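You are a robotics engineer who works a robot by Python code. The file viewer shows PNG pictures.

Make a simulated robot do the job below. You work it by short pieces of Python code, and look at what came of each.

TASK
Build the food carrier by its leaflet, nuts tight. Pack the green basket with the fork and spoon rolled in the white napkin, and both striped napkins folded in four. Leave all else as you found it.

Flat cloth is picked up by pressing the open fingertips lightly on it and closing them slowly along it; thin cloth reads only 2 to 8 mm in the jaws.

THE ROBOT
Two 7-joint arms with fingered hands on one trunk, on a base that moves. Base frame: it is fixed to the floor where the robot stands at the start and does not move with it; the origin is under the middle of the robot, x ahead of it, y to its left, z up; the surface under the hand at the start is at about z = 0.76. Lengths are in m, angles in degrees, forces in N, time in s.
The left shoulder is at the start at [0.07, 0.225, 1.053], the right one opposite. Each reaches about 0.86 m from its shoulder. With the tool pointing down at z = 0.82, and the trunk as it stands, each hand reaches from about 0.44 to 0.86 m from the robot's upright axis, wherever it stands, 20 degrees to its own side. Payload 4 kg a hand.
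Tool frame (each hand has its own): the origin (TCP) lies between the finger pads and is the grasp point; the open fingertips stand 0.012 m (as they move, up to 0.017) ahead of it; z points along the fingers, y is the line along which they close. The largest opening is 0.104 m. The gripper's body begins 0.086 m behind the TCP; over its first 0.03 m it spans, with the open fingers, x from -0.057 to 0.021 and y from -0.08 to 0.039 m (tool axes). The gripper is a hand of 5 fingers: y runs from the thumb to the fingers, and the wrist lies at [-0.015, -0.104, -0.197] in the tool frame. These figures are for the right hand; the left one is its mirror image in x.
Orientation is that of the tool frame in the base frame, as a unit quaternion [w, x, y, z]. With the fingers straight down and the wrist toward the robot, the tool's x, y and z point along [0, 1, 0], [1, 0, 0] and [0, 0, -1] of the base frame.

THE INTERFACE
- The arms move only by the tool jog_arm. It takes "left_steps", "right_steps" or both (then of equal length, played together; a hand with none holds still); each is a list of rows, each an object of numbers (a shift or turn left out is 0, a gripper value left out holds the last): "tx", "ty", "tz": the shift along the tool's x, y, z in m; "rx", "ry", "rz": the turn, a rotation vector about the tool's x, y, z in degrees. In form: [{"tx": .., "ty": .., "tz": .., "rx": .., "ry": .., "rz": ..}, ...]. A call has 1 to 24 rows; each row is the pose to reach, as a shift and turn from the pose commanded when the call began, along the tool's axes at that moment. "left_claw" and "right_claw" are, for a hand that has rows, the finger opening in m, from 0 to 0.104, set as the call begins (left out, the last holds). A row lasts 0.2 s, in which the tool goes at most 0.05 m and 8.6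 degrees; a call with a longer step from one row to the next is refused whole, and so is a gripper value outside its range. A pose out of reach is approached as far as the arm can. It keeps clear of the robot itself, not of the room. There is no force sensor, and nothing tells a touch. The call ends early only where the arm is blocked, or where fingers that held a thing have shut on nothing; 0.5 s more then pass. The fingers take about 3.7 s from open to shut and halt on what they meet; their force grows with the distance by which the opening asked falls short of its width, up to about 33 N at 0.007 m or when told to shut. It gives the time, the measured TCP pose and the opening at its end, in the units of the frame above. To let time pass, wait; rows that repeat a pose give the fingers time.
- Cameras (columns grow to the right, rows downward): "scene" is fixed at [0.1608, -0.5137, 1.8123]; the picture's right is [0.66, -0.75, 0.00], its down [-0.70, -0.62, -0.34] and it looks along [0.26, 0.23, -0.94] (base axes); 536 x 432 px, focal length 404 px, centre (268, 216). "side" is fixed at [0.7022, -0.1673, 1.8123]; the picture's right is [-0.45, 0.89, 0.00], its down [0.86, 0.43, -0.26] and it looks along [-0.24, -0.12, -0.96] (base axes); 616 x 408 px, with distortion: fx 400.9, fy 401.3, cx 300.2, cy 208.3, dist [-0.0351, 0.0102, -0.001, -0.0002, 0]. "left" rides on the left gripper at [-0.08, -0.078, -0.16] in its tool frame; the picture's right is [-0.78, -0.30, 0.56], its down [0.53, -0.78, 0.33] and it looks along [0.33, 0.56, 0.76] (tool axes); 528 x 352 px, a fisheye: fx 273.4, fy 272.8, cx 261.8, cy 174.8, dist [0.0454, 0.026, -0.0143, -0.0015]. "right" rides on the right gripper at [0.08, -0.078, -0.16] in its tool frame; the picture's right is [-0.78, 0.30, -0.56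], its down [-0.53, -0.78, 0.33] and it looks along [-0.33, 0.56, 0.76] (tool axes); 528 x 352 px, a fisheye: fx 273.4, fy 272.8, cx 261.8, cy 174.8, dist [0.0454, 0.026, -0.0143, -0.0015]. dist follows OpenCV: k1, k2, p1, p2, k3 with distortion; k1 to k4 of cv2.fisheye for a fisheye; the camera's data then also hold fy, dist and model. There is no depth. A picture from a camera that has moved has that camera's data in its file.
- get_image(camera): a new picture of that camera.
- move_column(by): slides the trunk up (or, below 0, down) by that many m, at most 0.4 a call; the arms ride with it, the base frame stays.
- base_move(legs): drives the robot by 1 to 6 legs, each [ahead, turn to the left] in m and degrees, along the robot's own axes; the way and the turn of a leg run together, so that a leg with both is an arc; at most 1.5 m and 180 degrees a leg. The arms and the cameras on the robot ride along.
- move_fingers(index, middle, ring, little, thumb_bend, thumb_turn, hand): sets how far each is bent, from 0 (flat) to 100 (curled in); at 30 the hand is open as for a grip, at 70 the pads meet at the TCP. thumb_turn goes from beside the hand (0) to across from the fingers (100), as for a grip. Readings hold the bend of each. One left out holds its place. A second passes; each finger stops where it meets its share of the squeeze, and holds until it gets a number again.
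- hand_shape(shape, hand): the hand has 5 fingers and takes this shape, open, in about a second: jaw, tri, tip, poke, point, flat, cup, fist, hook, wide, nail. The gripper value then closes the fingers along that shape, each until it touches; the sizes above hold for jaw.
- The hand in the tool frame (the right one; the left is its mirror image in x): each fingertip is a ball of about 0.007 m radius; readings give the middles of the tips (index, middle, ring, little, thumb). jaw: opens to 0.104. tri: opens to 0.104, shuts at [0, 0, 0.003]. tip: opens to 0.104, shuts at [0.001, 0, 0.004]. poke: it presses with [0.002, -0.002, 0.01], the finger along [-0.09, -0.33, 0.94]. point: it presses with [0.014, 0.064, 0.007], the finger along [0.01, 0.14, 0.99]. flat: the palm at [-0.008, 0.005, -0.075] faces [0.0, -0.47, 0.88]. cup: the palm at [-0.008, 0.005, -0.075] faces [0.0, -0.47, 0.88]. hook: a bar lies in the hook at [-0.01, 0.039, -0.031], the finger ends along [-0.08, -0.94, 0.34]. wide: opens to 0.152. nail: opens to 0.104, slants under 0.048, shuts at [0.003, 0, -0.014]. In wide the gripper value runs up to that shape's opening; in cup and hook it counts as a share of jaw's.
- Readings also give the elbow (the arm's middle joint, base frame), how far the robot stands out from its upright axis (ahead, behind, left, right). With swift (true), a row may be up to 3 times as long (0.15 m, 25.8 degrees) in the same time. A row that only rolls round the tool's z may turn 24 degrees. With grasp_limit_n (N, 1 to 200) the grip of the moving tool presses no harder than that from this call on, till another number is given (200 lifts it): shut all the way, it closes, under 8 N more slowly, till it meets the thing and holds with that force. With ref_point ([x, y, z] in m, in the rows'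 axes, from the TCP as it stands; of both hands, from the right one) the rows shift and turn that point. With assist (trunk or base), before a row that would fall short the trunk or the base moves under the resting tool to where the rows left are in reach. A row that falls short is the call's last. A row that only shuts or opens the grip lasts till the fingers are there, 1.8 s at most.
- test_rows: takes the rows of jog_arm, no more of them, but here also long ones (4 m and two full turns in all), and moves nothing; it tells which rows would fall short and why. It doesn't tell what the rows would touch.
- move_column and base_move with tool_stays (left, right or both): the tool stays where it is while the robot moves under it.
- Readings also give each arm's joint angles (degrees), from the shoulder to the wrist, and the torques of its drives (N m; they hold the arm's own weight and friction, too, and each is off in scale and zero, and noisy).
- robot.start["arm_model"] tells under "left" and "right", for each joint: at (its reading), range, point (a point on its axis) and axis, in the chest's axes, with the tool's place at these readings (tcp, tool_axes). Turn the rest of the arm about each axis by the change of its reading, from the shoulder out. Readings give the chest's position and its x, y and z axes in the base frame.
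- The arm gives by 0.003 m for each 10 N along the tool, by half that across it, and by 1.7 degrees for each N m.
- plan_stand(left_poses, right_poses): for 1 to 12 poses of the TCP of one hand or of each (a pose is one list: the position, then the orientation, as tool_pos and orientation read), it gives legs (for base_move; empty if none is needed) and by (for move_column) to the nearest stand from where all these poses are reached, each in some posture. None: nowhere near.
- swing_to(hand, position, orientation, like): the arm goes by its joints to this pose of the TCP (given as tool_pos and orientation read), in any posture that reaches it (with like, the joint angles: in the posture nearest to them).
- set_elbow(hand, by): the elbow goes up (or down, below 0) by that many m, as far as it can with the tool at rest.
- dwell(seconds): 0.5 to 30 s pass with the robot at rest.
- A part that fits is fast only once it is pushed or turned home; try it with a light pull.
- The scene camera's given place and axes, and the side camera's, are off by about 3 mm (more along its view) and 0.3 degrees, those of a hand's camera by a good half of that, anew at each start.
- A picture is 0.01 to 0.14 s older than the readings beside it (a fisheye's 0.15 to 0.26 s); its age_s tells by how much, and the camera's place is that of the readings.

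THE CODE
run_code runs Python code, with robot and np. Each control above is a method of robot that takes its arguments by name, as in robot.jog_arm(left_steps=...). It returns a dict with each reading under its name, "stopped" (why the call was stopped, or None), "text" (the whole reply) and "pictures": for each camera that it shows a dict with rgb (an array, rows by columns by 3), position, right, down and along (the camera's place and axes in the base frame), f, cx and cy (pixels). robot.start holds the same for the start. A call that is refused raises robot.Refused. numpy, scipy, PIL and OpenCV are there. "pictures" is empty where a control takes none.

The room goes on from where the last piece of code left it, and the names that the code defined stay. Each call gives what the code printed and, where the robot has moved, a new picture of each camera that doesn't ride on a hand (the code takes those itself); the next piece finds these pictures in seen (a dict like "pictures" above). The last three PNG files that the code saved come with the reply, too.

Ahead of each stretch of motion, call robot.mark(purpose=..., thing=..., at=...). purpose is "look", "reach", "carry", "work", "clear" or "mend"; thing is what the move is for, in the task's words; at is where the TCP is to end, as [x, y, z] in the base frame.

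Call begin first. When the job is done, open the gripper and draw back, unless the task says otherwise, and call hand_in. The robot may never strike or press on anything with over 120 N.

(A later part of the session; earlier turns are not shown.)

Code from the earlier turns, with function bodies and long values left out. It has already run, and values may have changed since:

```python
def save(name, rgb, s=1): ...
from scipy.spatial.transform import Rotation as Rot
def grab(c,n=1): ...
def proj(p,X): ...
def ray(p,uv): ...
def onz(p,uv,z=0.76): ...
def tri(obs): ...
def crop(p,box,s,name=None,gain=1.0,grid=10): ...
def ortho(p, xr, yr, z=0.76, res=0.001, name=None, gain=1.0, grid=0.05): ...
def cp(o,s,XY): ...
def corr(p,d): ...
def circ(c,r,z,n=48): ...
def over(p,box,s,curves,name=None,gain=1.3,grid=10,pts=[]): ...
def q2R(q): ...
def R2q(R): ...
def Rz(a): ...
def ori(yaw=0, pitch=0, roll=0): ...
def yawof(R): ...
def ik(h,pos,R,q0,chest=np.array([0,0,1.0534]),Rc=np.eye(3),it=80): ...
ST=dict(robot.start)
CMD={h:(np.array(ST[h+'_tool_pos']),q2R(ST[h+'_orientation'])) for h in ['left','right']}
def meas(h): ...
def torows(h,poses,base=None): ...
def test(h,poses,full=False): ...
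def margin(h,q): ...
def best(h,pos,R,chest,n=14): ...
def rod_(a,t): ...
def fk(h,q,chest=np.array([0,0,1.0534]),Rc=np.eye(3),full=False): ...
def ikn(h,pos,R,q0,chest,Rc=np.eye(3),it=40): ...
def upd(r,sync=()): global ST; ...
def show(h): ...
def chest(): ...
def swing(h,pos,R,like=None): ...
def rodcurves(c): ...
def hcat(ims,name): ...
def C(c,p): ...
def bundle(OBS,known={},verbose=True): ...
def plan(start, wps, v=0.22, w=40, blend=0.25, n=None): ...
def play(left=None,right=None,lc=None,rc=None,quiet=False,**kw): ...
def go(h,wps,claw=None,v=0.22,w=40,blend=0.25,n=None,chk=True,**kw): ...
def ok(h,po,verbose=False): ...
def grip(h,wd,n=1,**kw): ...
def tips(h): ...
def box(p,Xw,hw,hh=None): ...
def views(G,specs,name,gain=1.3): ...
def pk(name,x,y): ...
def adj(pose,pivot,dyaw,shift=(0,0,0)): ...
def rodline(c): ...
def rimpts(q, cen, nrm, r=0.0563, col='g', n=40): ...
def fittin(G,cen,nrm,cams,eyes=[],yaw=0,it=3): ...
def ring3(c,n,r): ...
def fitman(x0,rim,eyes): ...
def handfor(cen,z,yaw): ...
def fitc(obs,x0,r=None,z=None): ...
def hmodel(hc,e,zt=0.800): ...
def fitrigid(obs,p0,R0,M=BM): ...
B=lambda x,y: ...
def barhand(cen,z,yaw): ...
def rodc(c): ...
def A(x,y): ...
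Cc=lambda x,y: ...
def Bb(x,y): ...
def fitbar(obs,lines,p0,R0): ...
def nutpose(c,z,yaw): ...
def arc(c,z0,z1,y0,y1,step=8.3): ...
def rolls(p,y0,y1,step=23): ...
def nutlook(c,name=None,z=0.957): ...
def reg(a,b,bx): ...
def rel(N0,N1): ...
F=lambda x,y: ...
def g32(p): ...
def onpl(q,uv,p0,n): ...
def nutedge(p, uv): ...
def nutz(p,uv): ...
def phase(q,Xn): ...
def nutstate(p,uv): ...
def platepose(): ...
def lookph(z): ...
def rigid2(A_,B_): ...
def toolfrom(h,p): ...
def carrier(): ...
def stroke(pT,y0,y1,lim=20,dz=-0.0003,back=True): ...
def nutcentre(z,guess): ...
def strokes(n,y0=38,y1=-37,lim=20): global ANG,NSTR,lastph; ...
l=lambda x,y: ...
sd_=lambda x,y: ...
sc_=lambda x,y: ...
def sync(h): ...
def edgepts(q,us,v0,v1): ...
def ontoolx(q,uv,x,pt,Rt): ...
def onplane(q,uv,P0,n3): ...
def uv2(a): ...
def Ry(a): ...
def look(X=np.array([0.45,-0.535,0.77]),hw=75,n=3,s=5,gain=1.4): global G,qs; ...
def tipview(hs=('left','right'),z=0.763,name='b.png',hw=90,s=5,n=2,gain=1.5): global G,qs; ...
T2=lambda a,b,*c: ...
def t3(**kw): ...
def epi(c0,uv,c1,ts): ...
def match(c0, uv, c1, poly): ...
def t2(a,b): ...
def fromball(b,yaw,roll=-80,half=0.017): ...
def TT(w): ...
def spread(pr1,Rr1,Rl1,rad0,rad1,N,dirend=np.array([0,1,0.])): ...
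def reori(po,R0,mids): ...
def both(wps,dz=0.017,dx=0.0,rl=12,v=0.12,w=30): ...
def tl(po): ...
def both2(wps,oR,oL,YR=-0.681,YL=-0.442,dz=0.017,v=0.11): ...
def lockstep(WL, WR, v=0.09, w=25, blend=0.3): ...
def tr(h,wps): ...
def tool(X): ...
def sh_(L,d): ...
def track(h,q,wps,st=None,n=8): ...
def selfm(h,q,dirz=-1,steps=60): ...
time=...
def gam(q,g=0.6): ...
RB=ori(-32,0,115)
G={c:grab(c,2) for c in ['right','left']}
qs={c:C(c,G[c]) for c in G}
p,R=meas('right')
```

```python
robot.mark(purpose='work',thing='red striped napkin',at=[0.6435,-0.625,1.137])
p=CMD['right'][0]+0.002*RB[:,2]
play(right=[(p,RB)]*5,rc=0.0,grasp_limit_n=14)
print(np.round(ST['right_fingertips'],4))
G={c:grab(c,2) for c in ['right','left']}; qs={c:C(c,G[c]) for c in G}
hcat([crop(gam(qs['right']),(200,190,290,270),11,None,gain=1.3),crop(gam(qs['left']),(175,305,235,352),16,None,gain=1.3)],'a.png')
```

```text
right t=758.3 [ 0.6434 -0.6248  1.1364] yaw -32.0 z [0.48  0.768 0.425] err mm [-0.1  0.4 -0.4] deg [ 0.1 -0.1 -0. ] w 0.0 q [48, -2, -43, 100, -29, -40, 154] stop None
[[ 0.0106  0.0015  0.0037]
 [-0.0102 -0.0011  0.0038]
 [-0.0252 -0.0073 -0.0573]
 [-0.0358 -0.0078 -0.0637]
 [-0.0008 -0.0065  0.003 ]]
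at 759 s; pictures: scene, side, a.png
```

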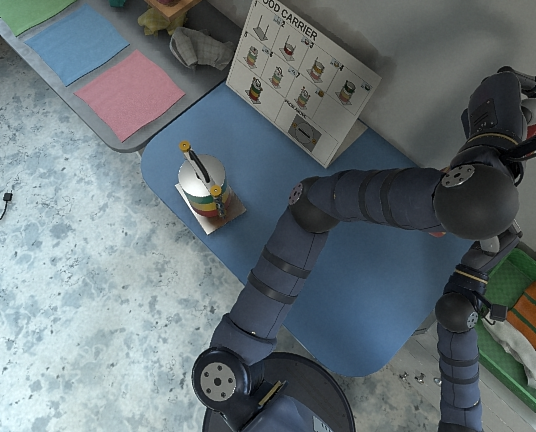

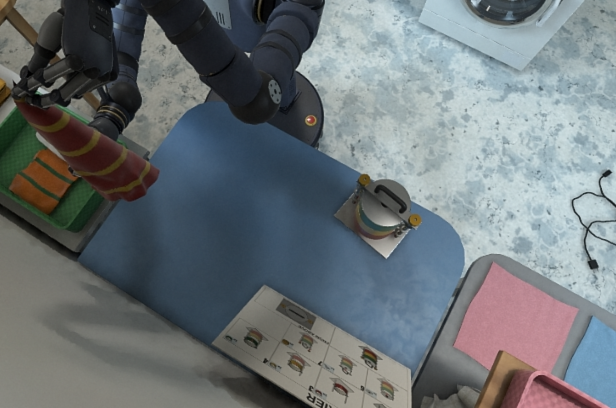

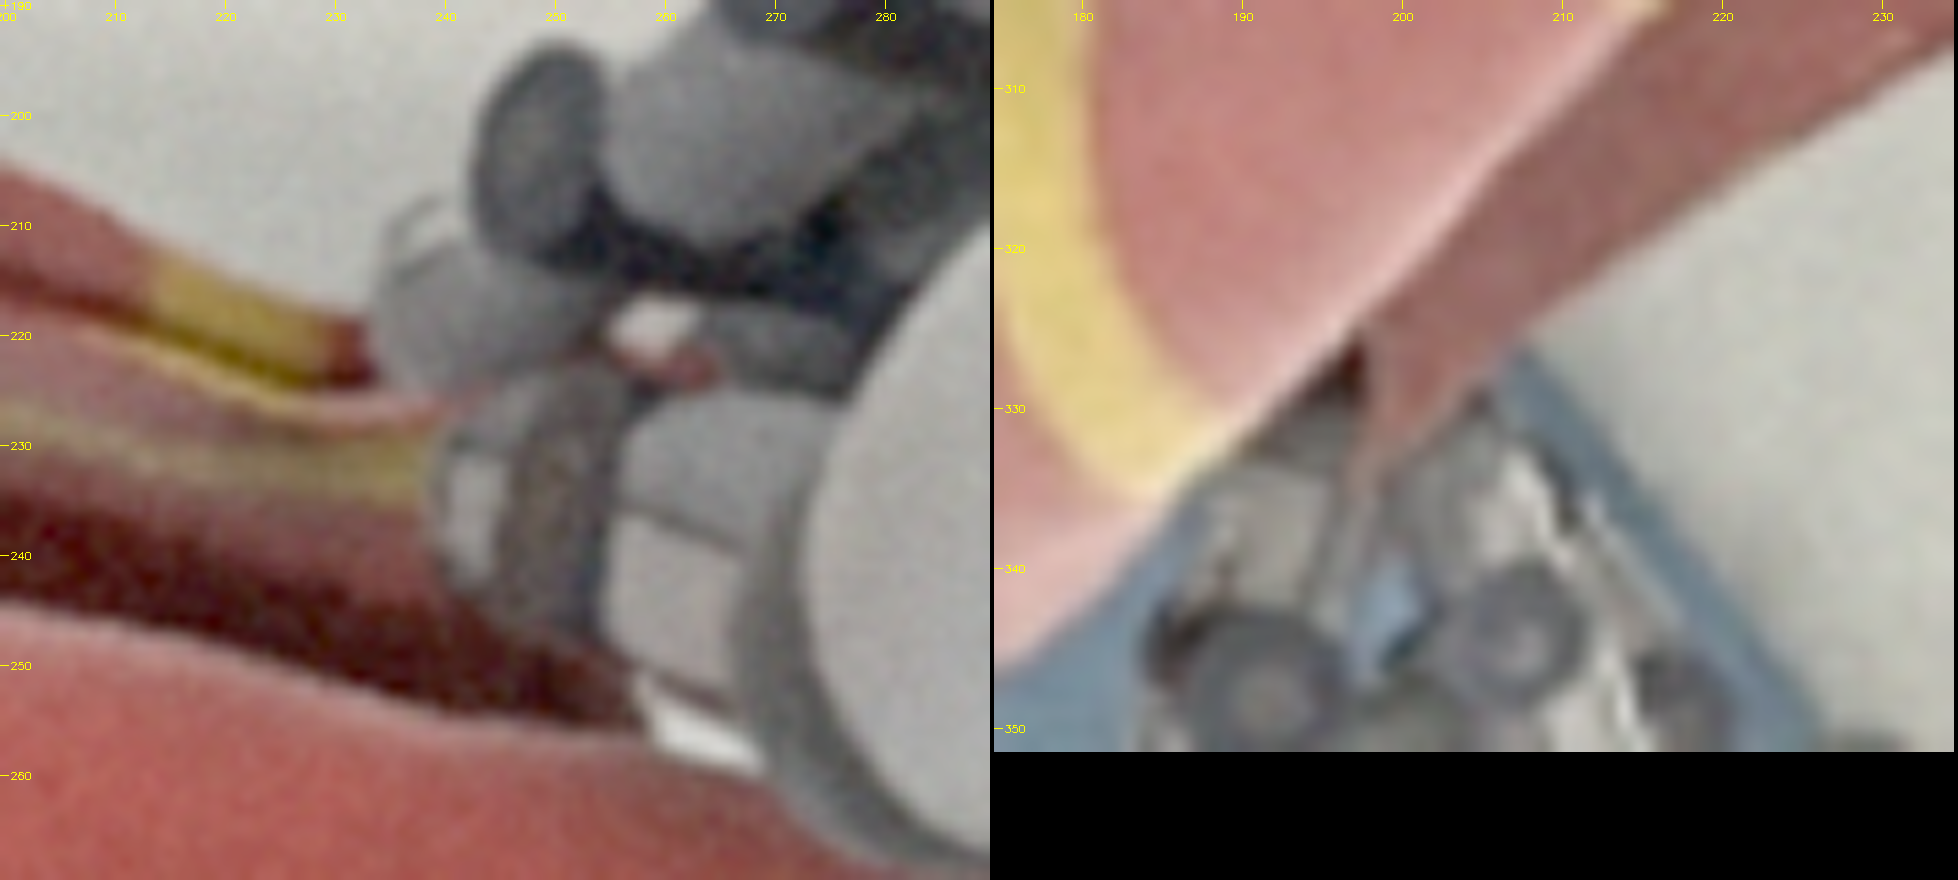

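```python
r0=np.linalg.norm(CMD['left'][0]-CMD['right'][0]); print(r0)
PL,PR=spread([0.52,-0.69,1.11],ori(0,4,25),ori(0,4,-20),r0,0.245,22)
print(ok('left',PL),ok('right',PR))
qL=np.array(ST['left_joint angles'],float); qr=np.array(ST['right_joint angles'],float)
for o,p in zip(track('left',qL,PL[1::4],n=3),PL[1::4]): print(np.round(p[0],3),o)
for o,p in zip(track('right',qr,PR[1::4],n=3),PR[1::4]): print(np.round(p[0],3),o)
```

```text
0.2698958365952423
True True
[ 0.614 -0.554  1.391] ([122, 31, -58, 86, 47, -102, 120], np.float64(0.0), [0.36, -0.33, 1.22])
[ 0.596 -0.513  1.357] ([127, 44, -66, 92, 64, -94, 111], np.float64(0.0), [0.32, -0.27, 1.21])
[ 0.574 -0.475  1.301] ([124, 55, -66, 98, 75, -90, 93], np.float64(0.0), [0.29, -0.22, 1.18])
[ 0.552 -0.45   1.231] ([118, 64, -64, 103, 85, -88, 76], np.float64(0.0), [0.27, -0.19, 1.14])
[ 0.533 -0.442  1.161] ([110, 69, -62, 109, 90, -87, 62], np.float64(0.0), [0.25, -0.18, 1.11])
[ 0.52  -0.445  1.11 ] ([105, 72, -62, 113, 92, -86, 55], np.float64(0.0), [0.25, -0.17, 1.1])
[ 0.636 -0.629  1.137] ([45, -4, -38, 103, -17, -41, 135], np.float64(0.0), [0.32, -0.9, 0.84])
[ 0.615 -0.64   1.135] ([55, 8, -42, 110, 4, -53, 125], np.float64(0.0), [0.34, -0.97, 0.88])
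[ 0.589 -0.654  1.132] ([70, 20, -48, 114, 28, -63, 115], np.float64(0.0), [0.36, -1.04, 0.96])
[ 0.561 -0.668  1.125] ([88, 27, -58, 112, 52, -69, 105], np.float64(0.0), [0.36, -1.08, 1.05])
[ 0.537 -0.681  1.117] ([103, 29, -69, 108, 70, -73, 94], np.float64(0.0), [0.35, -1.08, 1.13])
[ 0.52 -0.69  1.11] ([112, 27, -76, 105, 80, -77, 86], np.float64(0.0), [0.34, -1.07, 1.18])
at 759 s; pictures: scene, side
```

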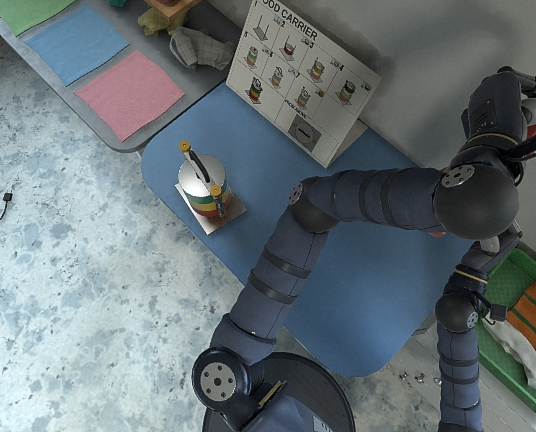

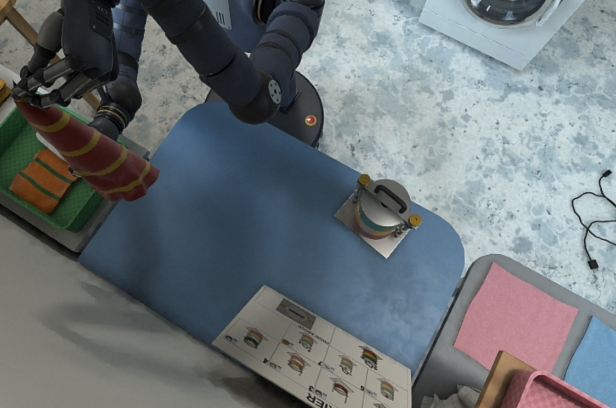

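```python
PL,PR=spread([0.53,-0.70,1.17],ori(0,4,25),ori(0,4,-20),r0,0.245,22)
if ok('left',PL) and ok('right',PR):
    robot.mark(purpose='work',thing='red striped napkin',at=[0.53,-0.70,1.17])
    play(left=PL,right=PR)
    print(ST['left_elbow'],ST['right_elbow'])
    time.sleep(2)
    look([0.53,-0.58,1.05],100,2,4)
```

```text
left t=763.5 [ 0.5311 -0.4548  1.1693] yaw 0.0 z [ 0.063 -0.341 -0.938] err mm [ 1.1  0.2 -0.7] deg [0.  0.1 0. ] w 0.0 q [96, 57, -39, 103, 84, -104, 53] stop None
right t=763.5 [ 0.5298 -0.7005  1.1701] yaw 0.0 z [ 0.064  0.424 -0.903] err mm [-0.2 -0.5  0.1] deg [ 0.1 -0.1  0. ] w 0.0 q [108, 22, -60, 96, 78, -90, 78] stop None
[0.317, -0.217, 1.092] [0.354, -1.049, 1.1621]
b.png [('scene', (318, 139, 518, 339), 4, 0), ('side', (57, 46, 257, 246), 4, 804)]
at 764 s; pictures: scene, side, a.png, b.png
```

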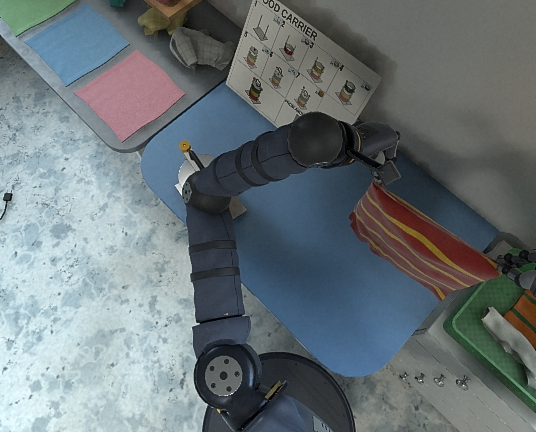

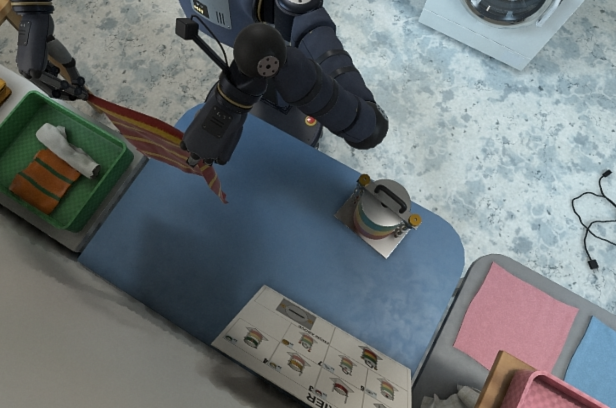

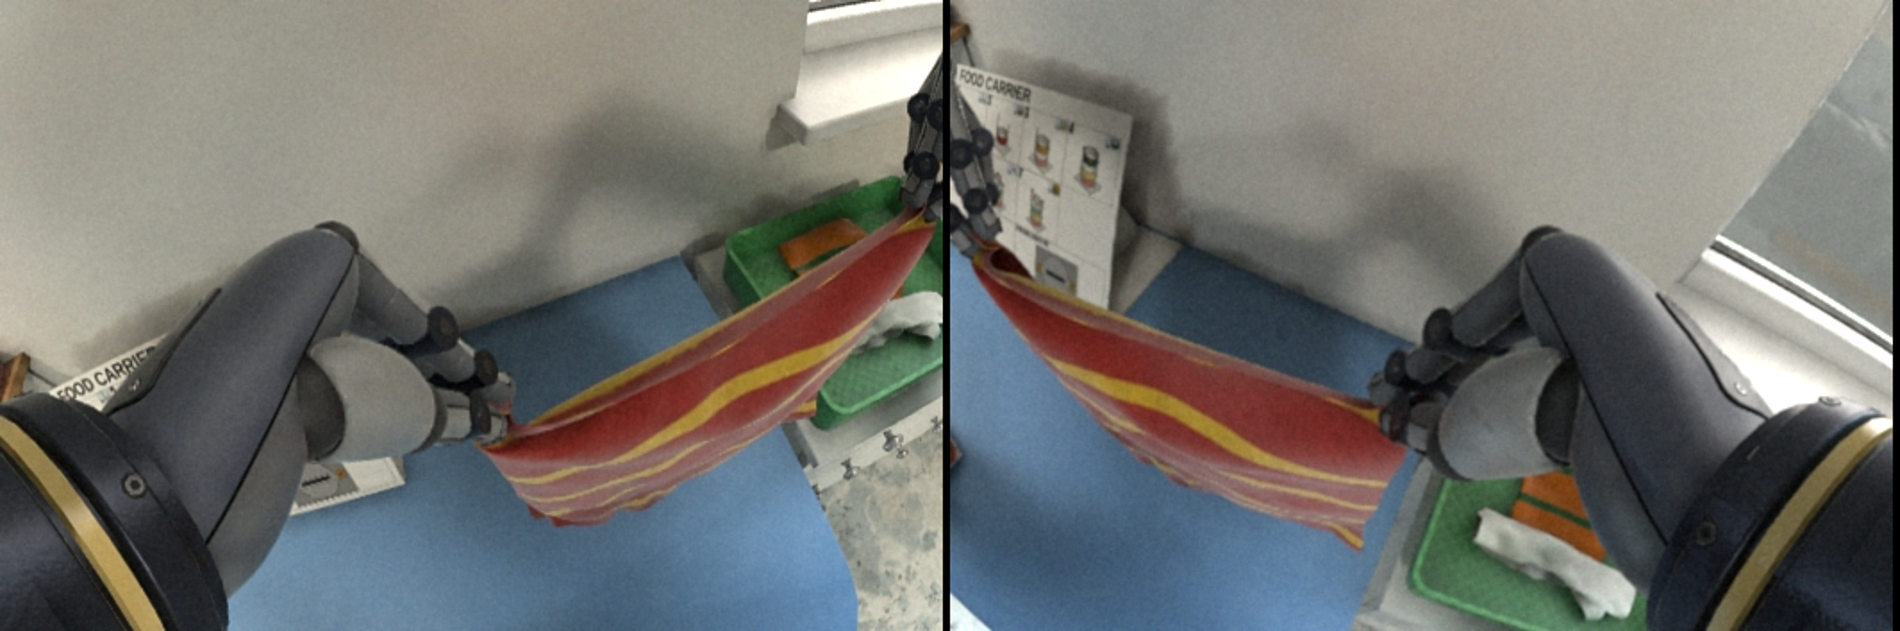

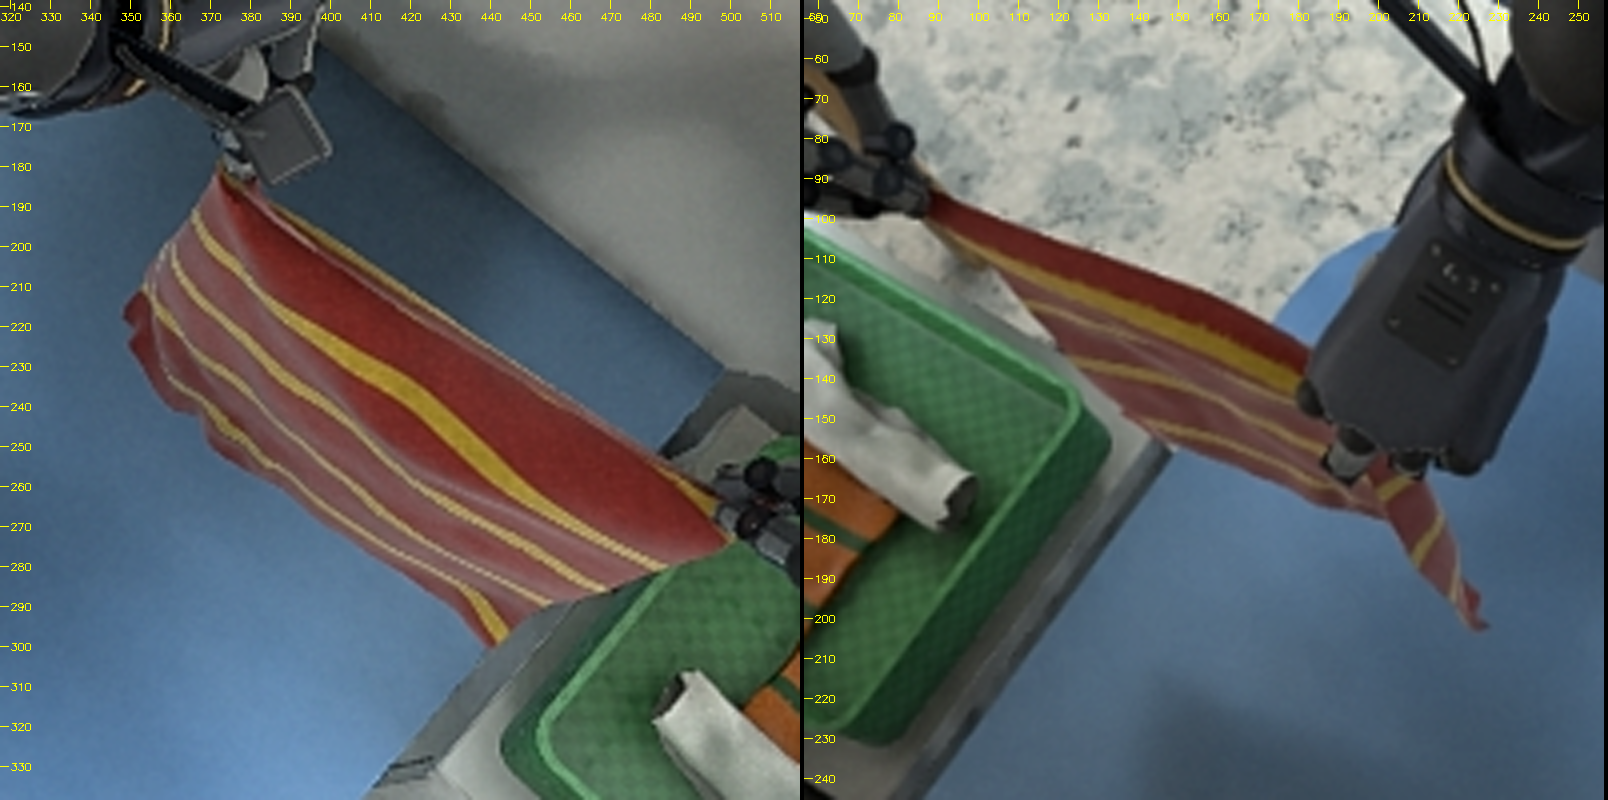

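```python
G={c:grab(c,3) for c in ['right','left','side','scene']}; qs={c:C(c,G[c]) for c in G}
crop(gam(qs['right'],0.8),(0,110,280,320),6,'a.png',gain=1.4)
crop(gam(qs['left'],0.8),(250,100,528,310),6,'b.png',gain=1.4)
hcat([crop(gam(qs['scene'],0.8),(340,165,420,265),9,None,gain=1.4),crop(gam(qs['side'],0.8),(170,130,250,215),10,None,gain=1.4)],'c.png')
```

```text
at 764 s; pictures: a.png, b.png, c.png
```

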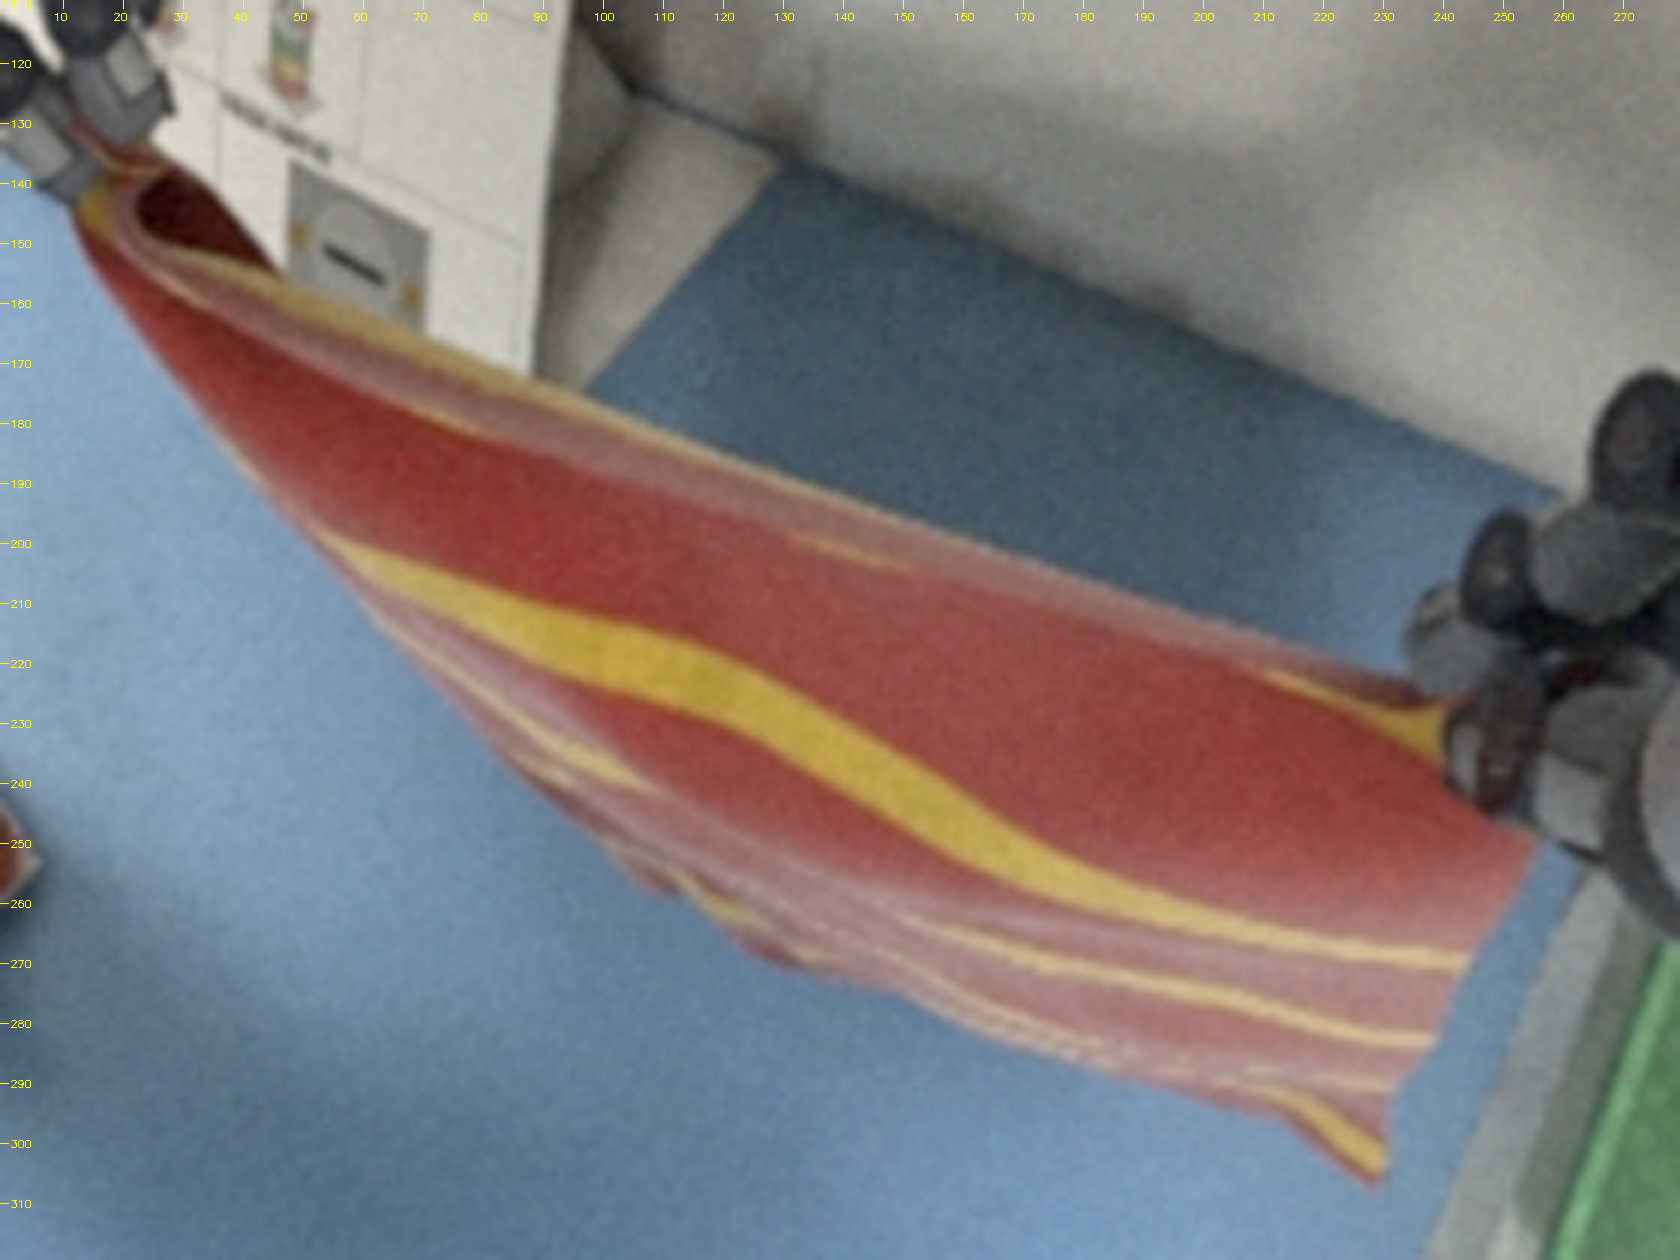

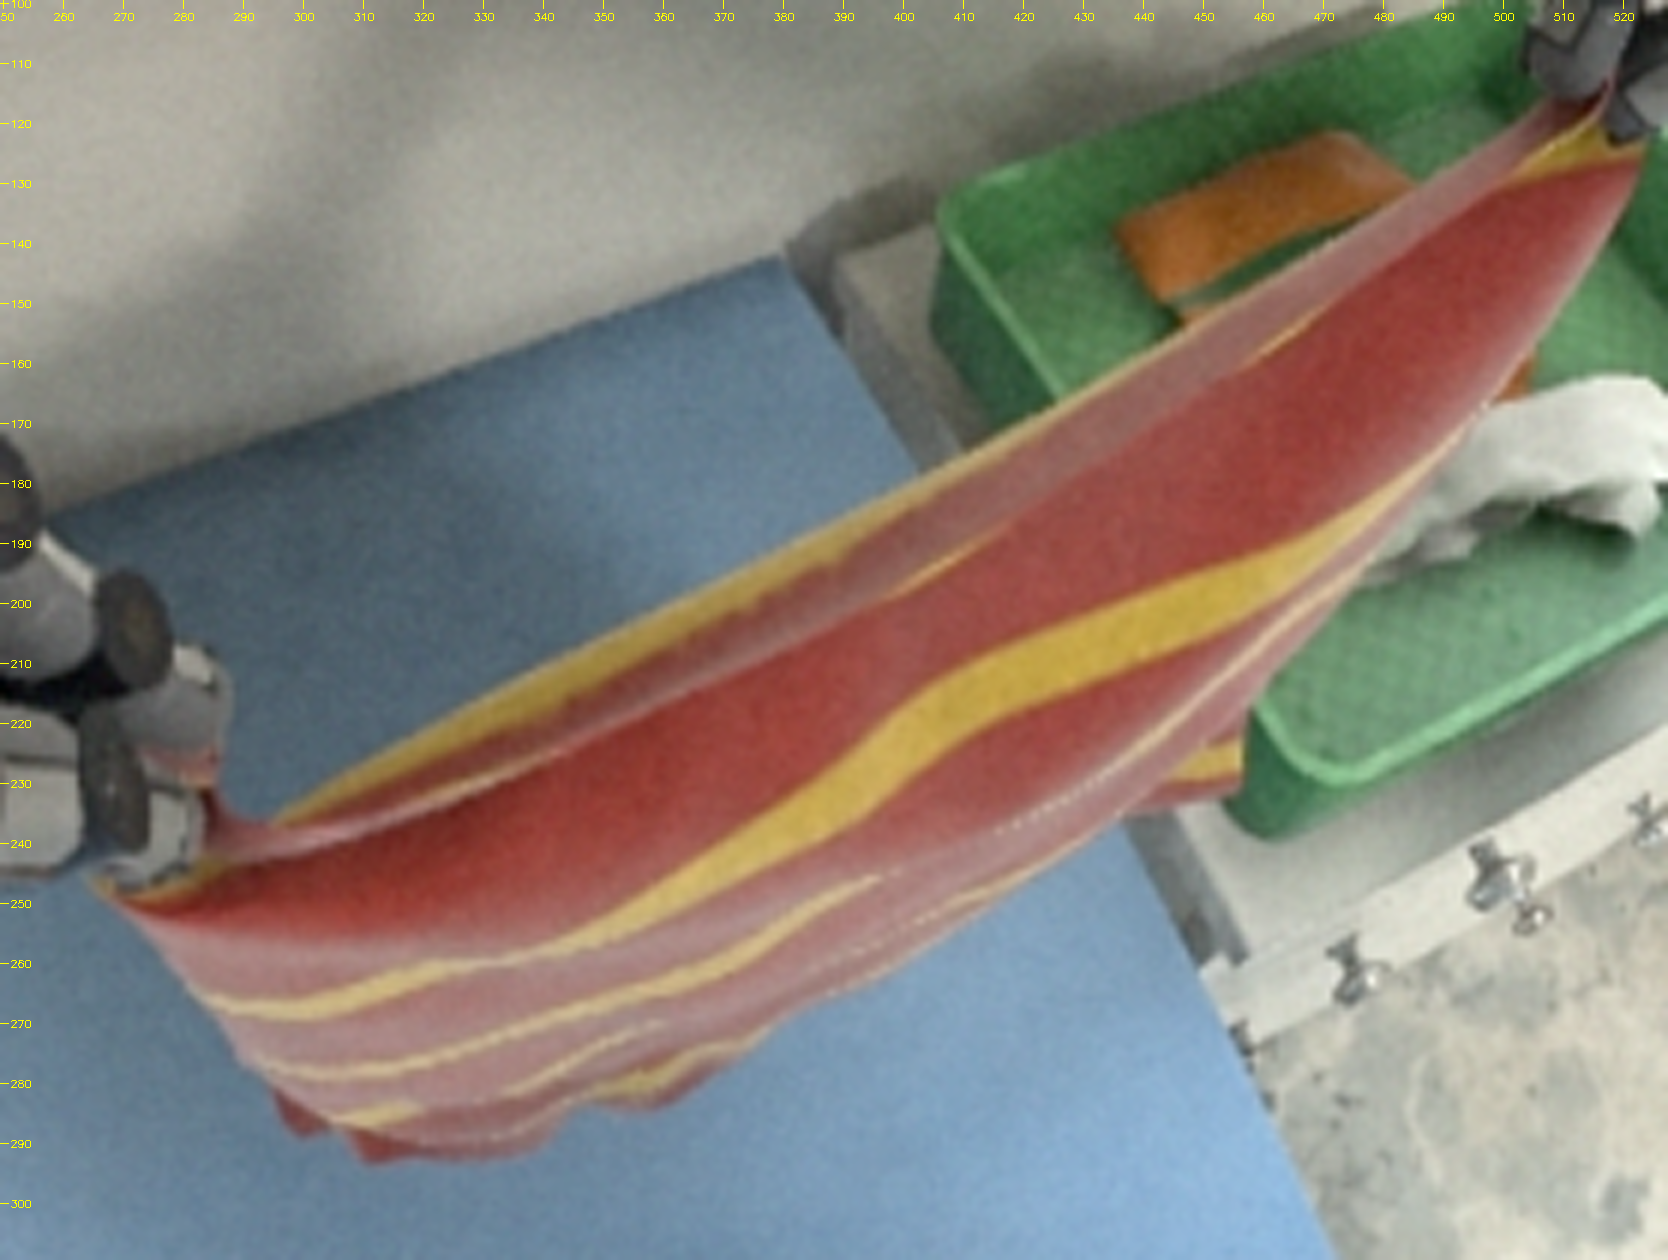

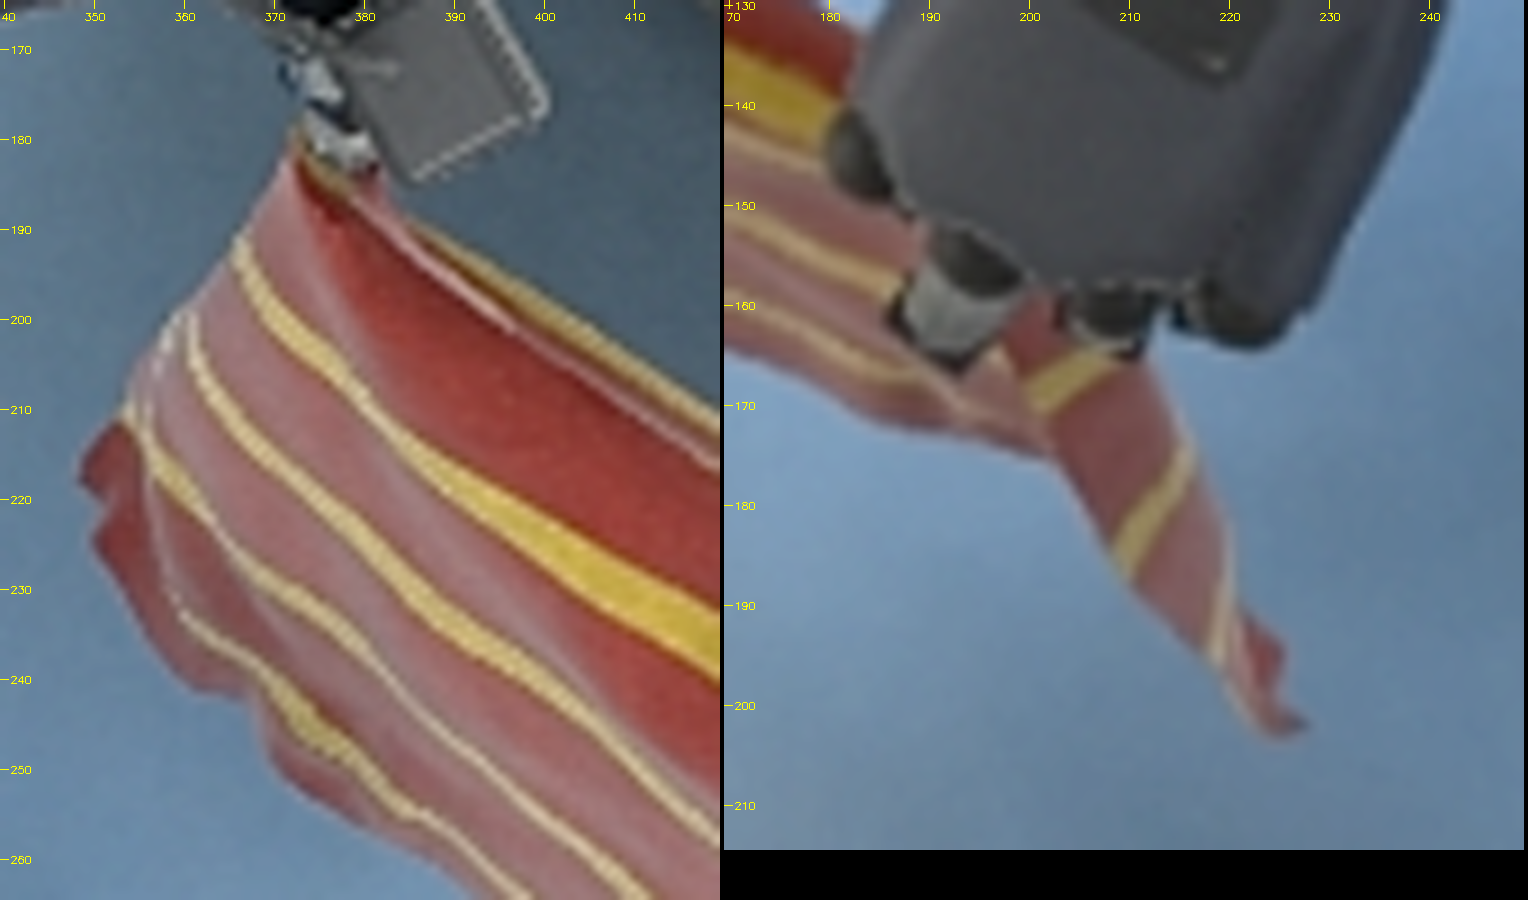

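```python
print('C',t3(right=(229,307),left=(456,232),scene=(441,300.5)))
print('D',t3(side=(227.5,202),scene=(348,217)),t3(side=(227.5,202),left=(299,289)),t3(side=(225,194),scene=(349.5,225),left=(311,293)))
for u in [(80,182),(150,204),(205,220)]:
    print('top edge',match('right',u,'left',[(290,241),(340,226),(400,198),(470,151),(503,127)]))
WL=[([0.52,-0.438,1.13],ori(55,0,-15))]; WR=[([0.52,-0.69,1.13],ori(0,4,25))]
qL=np.array(ST['left_joint angles'],float)
print(tr('left',WL),track('left',qL,WL))
def Ry(a): return Rot.from_euler('y',-a,degrees=True).as_matrix()   # a>0: fingers lean forward
LAY=[(0.50,1.06,0),(0.53,1.015,0),(0.595,0.958,0),(0.658,0.898,0),(0.595,0.876,12),(0.545,0.842,20),(0.514,0.786,26)]
W=WL+[([x,-0.438,z],Ry(p)@ori(55,0,-15)) for x,z,p in LAY]
print(tr('left',W))
for o in track('left',qL,W): print(o)
print(tr('right',WR+[([x,-0.69,z],Ry(p)@ori(0,4,25)) for x,z,p in LAY]))
```

```text
C ([0.512, -0.711, 0.906], [1.07, 1.63, 0.53])
D ([0.541, -0.436, 0.892], [0.43, 0.43]) ([0.54, -0.437, 0.888], [0.32, 0.47]) ([0.526, -0.452, 0.892], [0.22, 0.63, 0.87])
top edge (array([ 0.5418, -0.4995,  1.0825]), 0.02, array([326.4, 230.1]))
top edge (array([ 0.5162, -0.6238,  1.1662]), 0.0, array([471.1, 150.2]))
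top edge (array([ 0.5198, -0.6661,  1.1683]), 0.02, array([502.4, 127.4]))
every row is in reach [([137, 54, -98, 111, 86, -111, 111], np.float64(0.0), [0.27, -0.23, 1.21])]
every row is in reach
([137, 54, -98, 111, 86, -111, 111], np.float64(0.0), [0.27, -0.23, 1.21])
([133, 59, -100, 123, 83, -108, 120], np.float64(0.0), [0.27, -0.21, 1.18])
([123, 60, -99, 123, 75, -105, 120], np.float64(0.0), [0.29, -0.21, 1.15])
([109, 56, -97, 113, 64, -98, 118], np.float64(0.0), [0.32, -0.22, 1.12])
([95, 51, -92, 101, 54, -92, 114], np.float64(0.0), [0.35, -0.24, 1.07])
([80, 60, -83, 123, 36, -96, 126], np.float64(0.0), [0.31, -0.21, 1.03])
([54, 63, -68, 136, 15, -100, 131], np.float64(0.0), [0.27, -0.19, 0.97])
([11, 53, -39, 137, -14, -94, 120], np.float64(0.0), [0.18, -0.22, 0.86])
every row is in reach
at 764 s; pictures: scene, side
```

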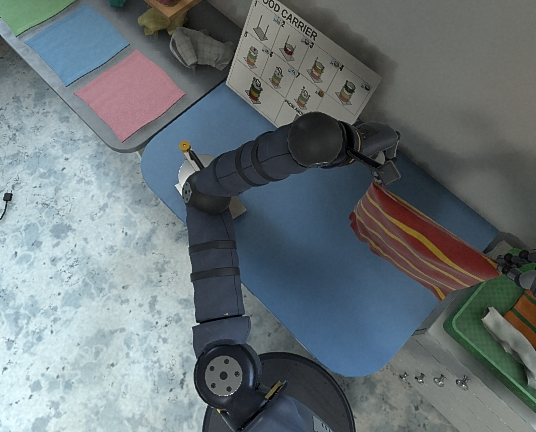

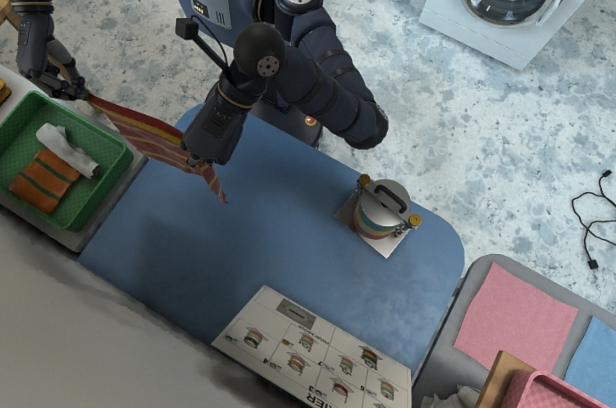

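```python
NUT=np.array(t3(scene=(216,190),side=(364.5,181))[0]); print(NUT,t3(scene=(184.5,146.5),side=(415.5,220)))
def segd(a,b,p):
    t=np.clip((p-a)@(b-a)/((b-a)@(b-a)),0,1); return np.linalg.norm(a+t*(b-a)-p)
pp=fk('left',qL,*chest(),full=True)[2]; S0=pp[1]; L1=np.linalg.norm(pp[3]-pp[1]); L2=np.linalg.norm(pp[5]-pp[3]); print(S0,L1,L2)
def worst(pos,R,dz=0):
    S=S0+[0,0,dz]; Wp=np.array(pos)+R@[0.015,-0.104,-0.197]; d=np.linalg.norm(Wp-S); u=(Wp-S)/d
    a=(L1**2-L2**2+d*d)/(2*d); r=np.sqrt(max(L1**2-a*a,0)); e1=np.cross(u,[0,0,1]); e1/=np.linalg.norm(e1); e2=np.cross(u,e1)
    best=(9,None)
    for t in np.linspace(0,2*np.pi,72):
        E=S+a*u+r*(np.cos(t)*e1+np.sin(t)*e2)
        for P in (NUT,NUT-[0,0,0.06],NUT-[0,0,0.12]):
            m=min(segd(S,E,P),segd(E,Wp,P))
            if m<best[0]: best=(round(m,3),np.round(E,2))
    return best
for dx in (0,0.06):
  for dz in (0,0.12):
    print(dx,dz,[worst([x+dx,-0.438,z],Ry(p)@ori(55,0,-15),dz)[0] for x,z,p in [(0.52,1.13,0)]+LAY])
print('yaw0',[worst([x,-0.438,z],Ry(p)@ori(0,0,-15))[0] for x,z,p in [(0.52,1.13,0)]+LAY])
```

```text
[ 0.367 -0.166  0.945] ([0.4, -0.026, 0.944], [0.71, 0.78])
[ 0.1066 -0.469   1.0562] 0.3305743531523551 0.31061563382879354
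0 0 [np.float64(0.181), np.float64(0.13), np.float64(0.107), np.float64(0.099), np.float64(0.104), np.float64(0.086), np.float64(0.105), np.float64(0.105)]
0 0.12 [np.float64(0.182), np.float64(0.141), np.float64(0.133), np.float64(0.133), np.float64(0.14), np.float64(0.137), np.float64(0.151), np.float64(0.145)]
0.06 0 [np.float64(0.191), np.float64(0.139), np.float64(0.121), np.float64(0.121), np.float64(0.136), np.float64(0.087), np.float64(0.09), np.float64(0.095)]
0.06 0.12 [np.float64(0.194), np.float64(0.151), np.float64(0.142), np.float64(0.147), np.float64(0.166), np.float64(0.131), np.float64(0.137), np.float64(0.137)]
yaw0 [np.float64(0.126), np.float64(0.086), np.float64(0.086), np.float64(0.087), np.float64(0.084), np.float64(0.106), np.float64(0.139), np.float64(0.146)]
at 764 s; pictures: none, as the robot has not moved
```

```python
OL=lambda p,yaw=55: Ry(p)@ori(yaw,0,-15)
OR_=lambda p: Ry(p)@ori(0,4,25)
WL=[([0.505,-0.435,1.078],OL(0))]; WR=[([0.50,-0.686,1.072],OR_(0))]
a,b=lockstep(WL,WR,v=0.08,w=24,blend=0.6)
if ok('left',a) and ok('right',b):
    robot.mark(purpose='work',thing='red striped napkin',at=[0.50,-0.686,1.072])
    play(left=a,right=b)
    print(ST['left_elbow'],ST['right_elbow'])
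    time.sleep(2.5)
    look([0.50,-0.56,0.95],95,2,4)
```

```text
left t=767.7 [ 0.506  -0.4347  1.0774] yaw 55.1 z [ 0.214 -0.144 -0.966] err mm [ 1.   0.3 -0.6] deg [ 0.2 -0.1  0.1] w 0.0 q [127, 59, -91, 120, 81, -113, 116] stop None
right t=767.7 [ 0.5    -0.6853  1.0718] yaw -0.1 z [ 0.065  0.424 -0.903] err mm [ 0.   0.7 -0.2] deg [ 0.1 -0.1 -0.1] w 0.0 q [99, 25, -65, 113, 70, -86, 90] stop None
[0.278, -0.2101, 1.169] [0.359, -1.066, 1.112]
b.png [('scene', (292, 161, 482, 351), 4, 0), ('side', (90, 62, 280, 252), 4, 764)]
at 768 s; pictures: scene, side, a.png, b.png
```

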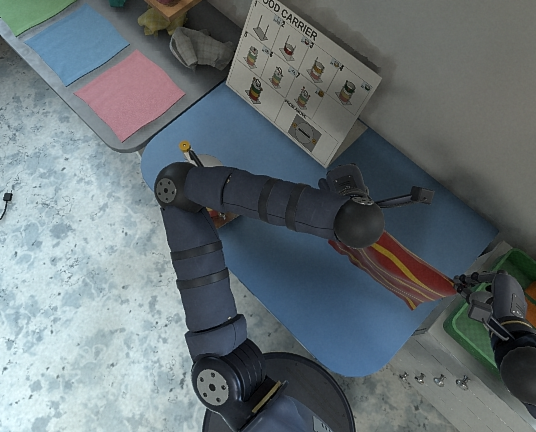

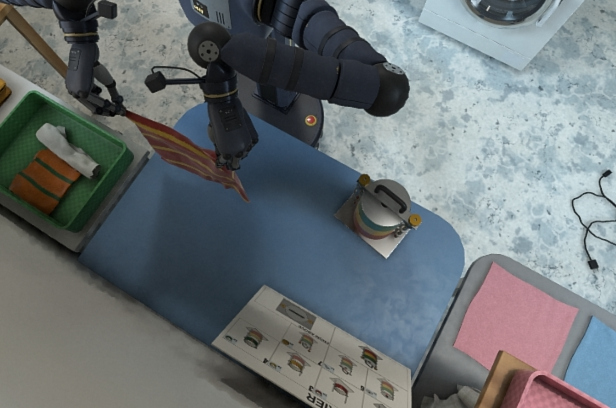

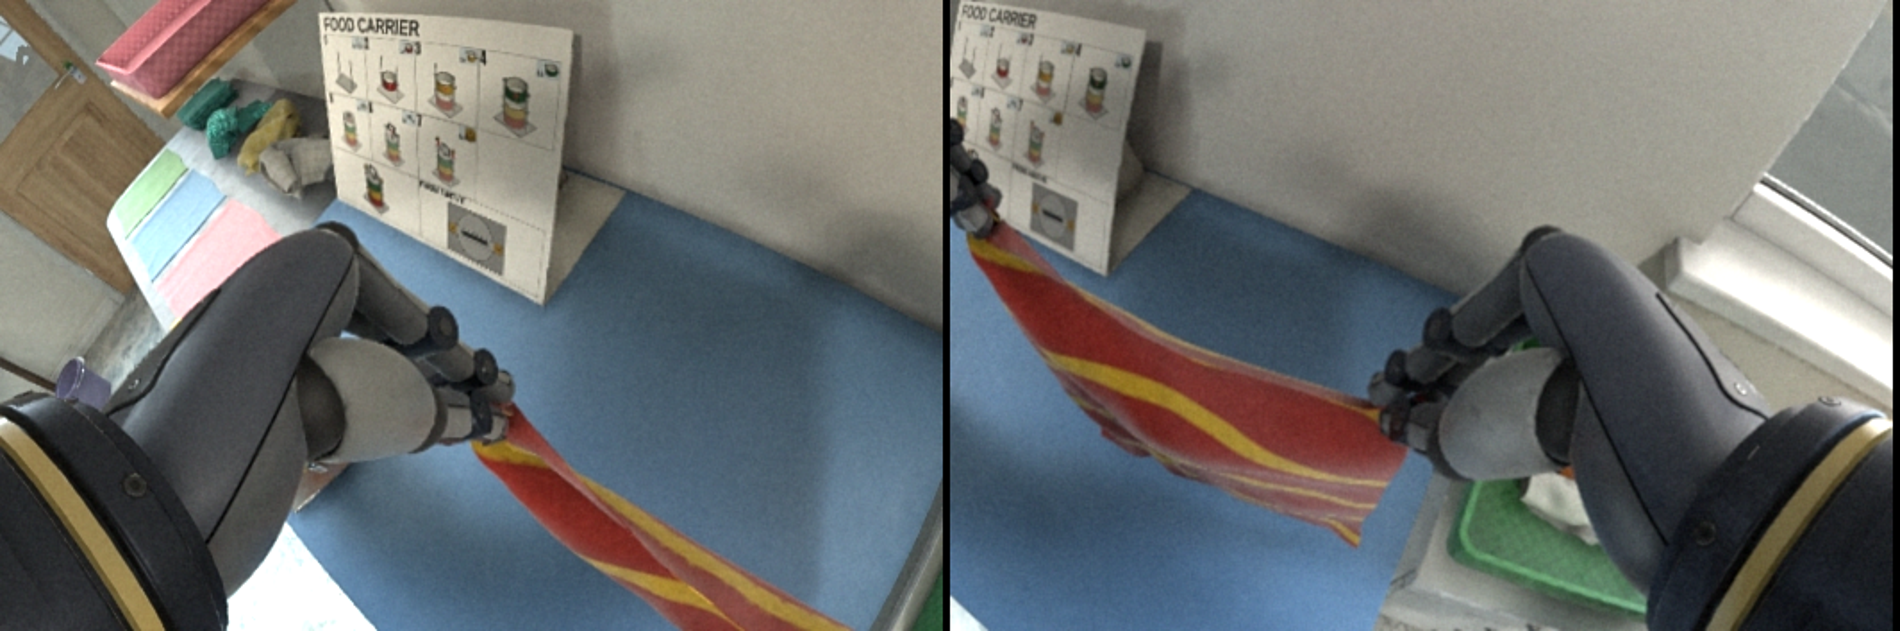

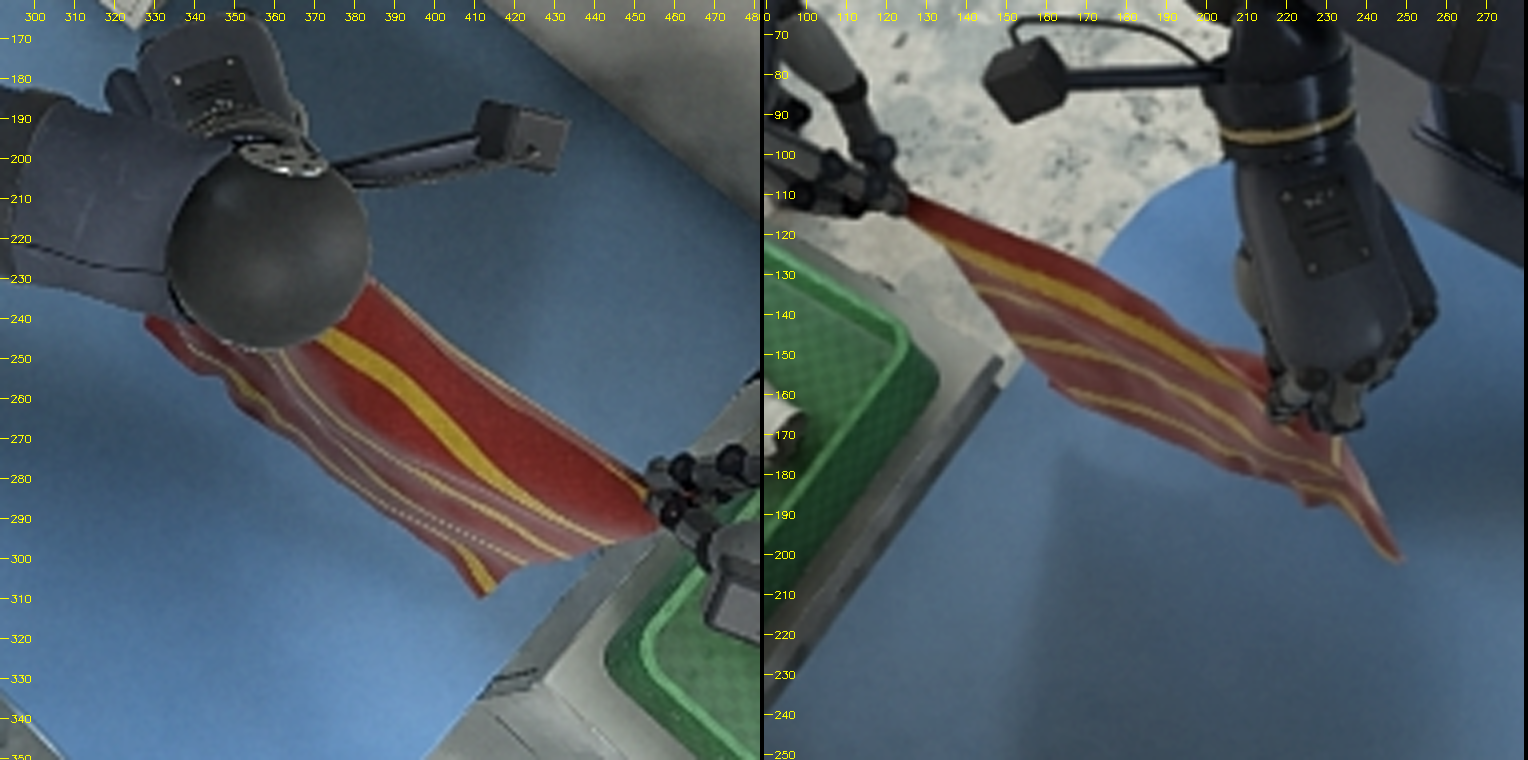

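```python
G={c:grab(c,3) for c in ['right','left','side','scene']}; qs={c:C(c,G[c]) for c in G}
print('C',t3(right=(228,305),scene=(412,310),side=(160,157)))
print('D',np.round(onz(qs['side'],(249,202),0.797),3))
print('low',t3(right=(85,243),scene=(327.5,240)),np.round(onz(qs['side'],(226,188),0.80),3))
for u in [(150,119),(170,127),(185,138),(198,147)]:
    print('top edge',match('side',u,'scene',[(380,230),(400,247),(420,260),(450,280)]))
crop(gam(qs['right'],0.8),(0,110,280,320),6,'a.png',gain=1.4)
crop(gam(qs['side'],0.8),(115,95,265,215),10,'b.png',gain=1.4)
```

```text
C ([0.492, -0.696, 0.787], [1.31, 0.36, 0.74])
D [ 0.499 -0.414  0.797]
low ([0.489, -0.427, 0.795], [2.26, 1.51]) [ 0.493 -0.486  0.8  ]
top edge (array([ 0.4889, -0.6146,  1.069 ]), 0.21, array([425.1, 263.4]))
top edge (array([ 0.4855, -0.5686,  1.0676]), 0.02, array([403.4, 249.2]))
top edge (array([ 0.4903, -0.5328,  1.0585]), 0.06, array([388.1, 236.9]))
top edge (array([ 0.4942, -0.5087,  1.0455]), 4.8, array([380., 230.]))
at 768 s; pictures: a.png, b.png
```

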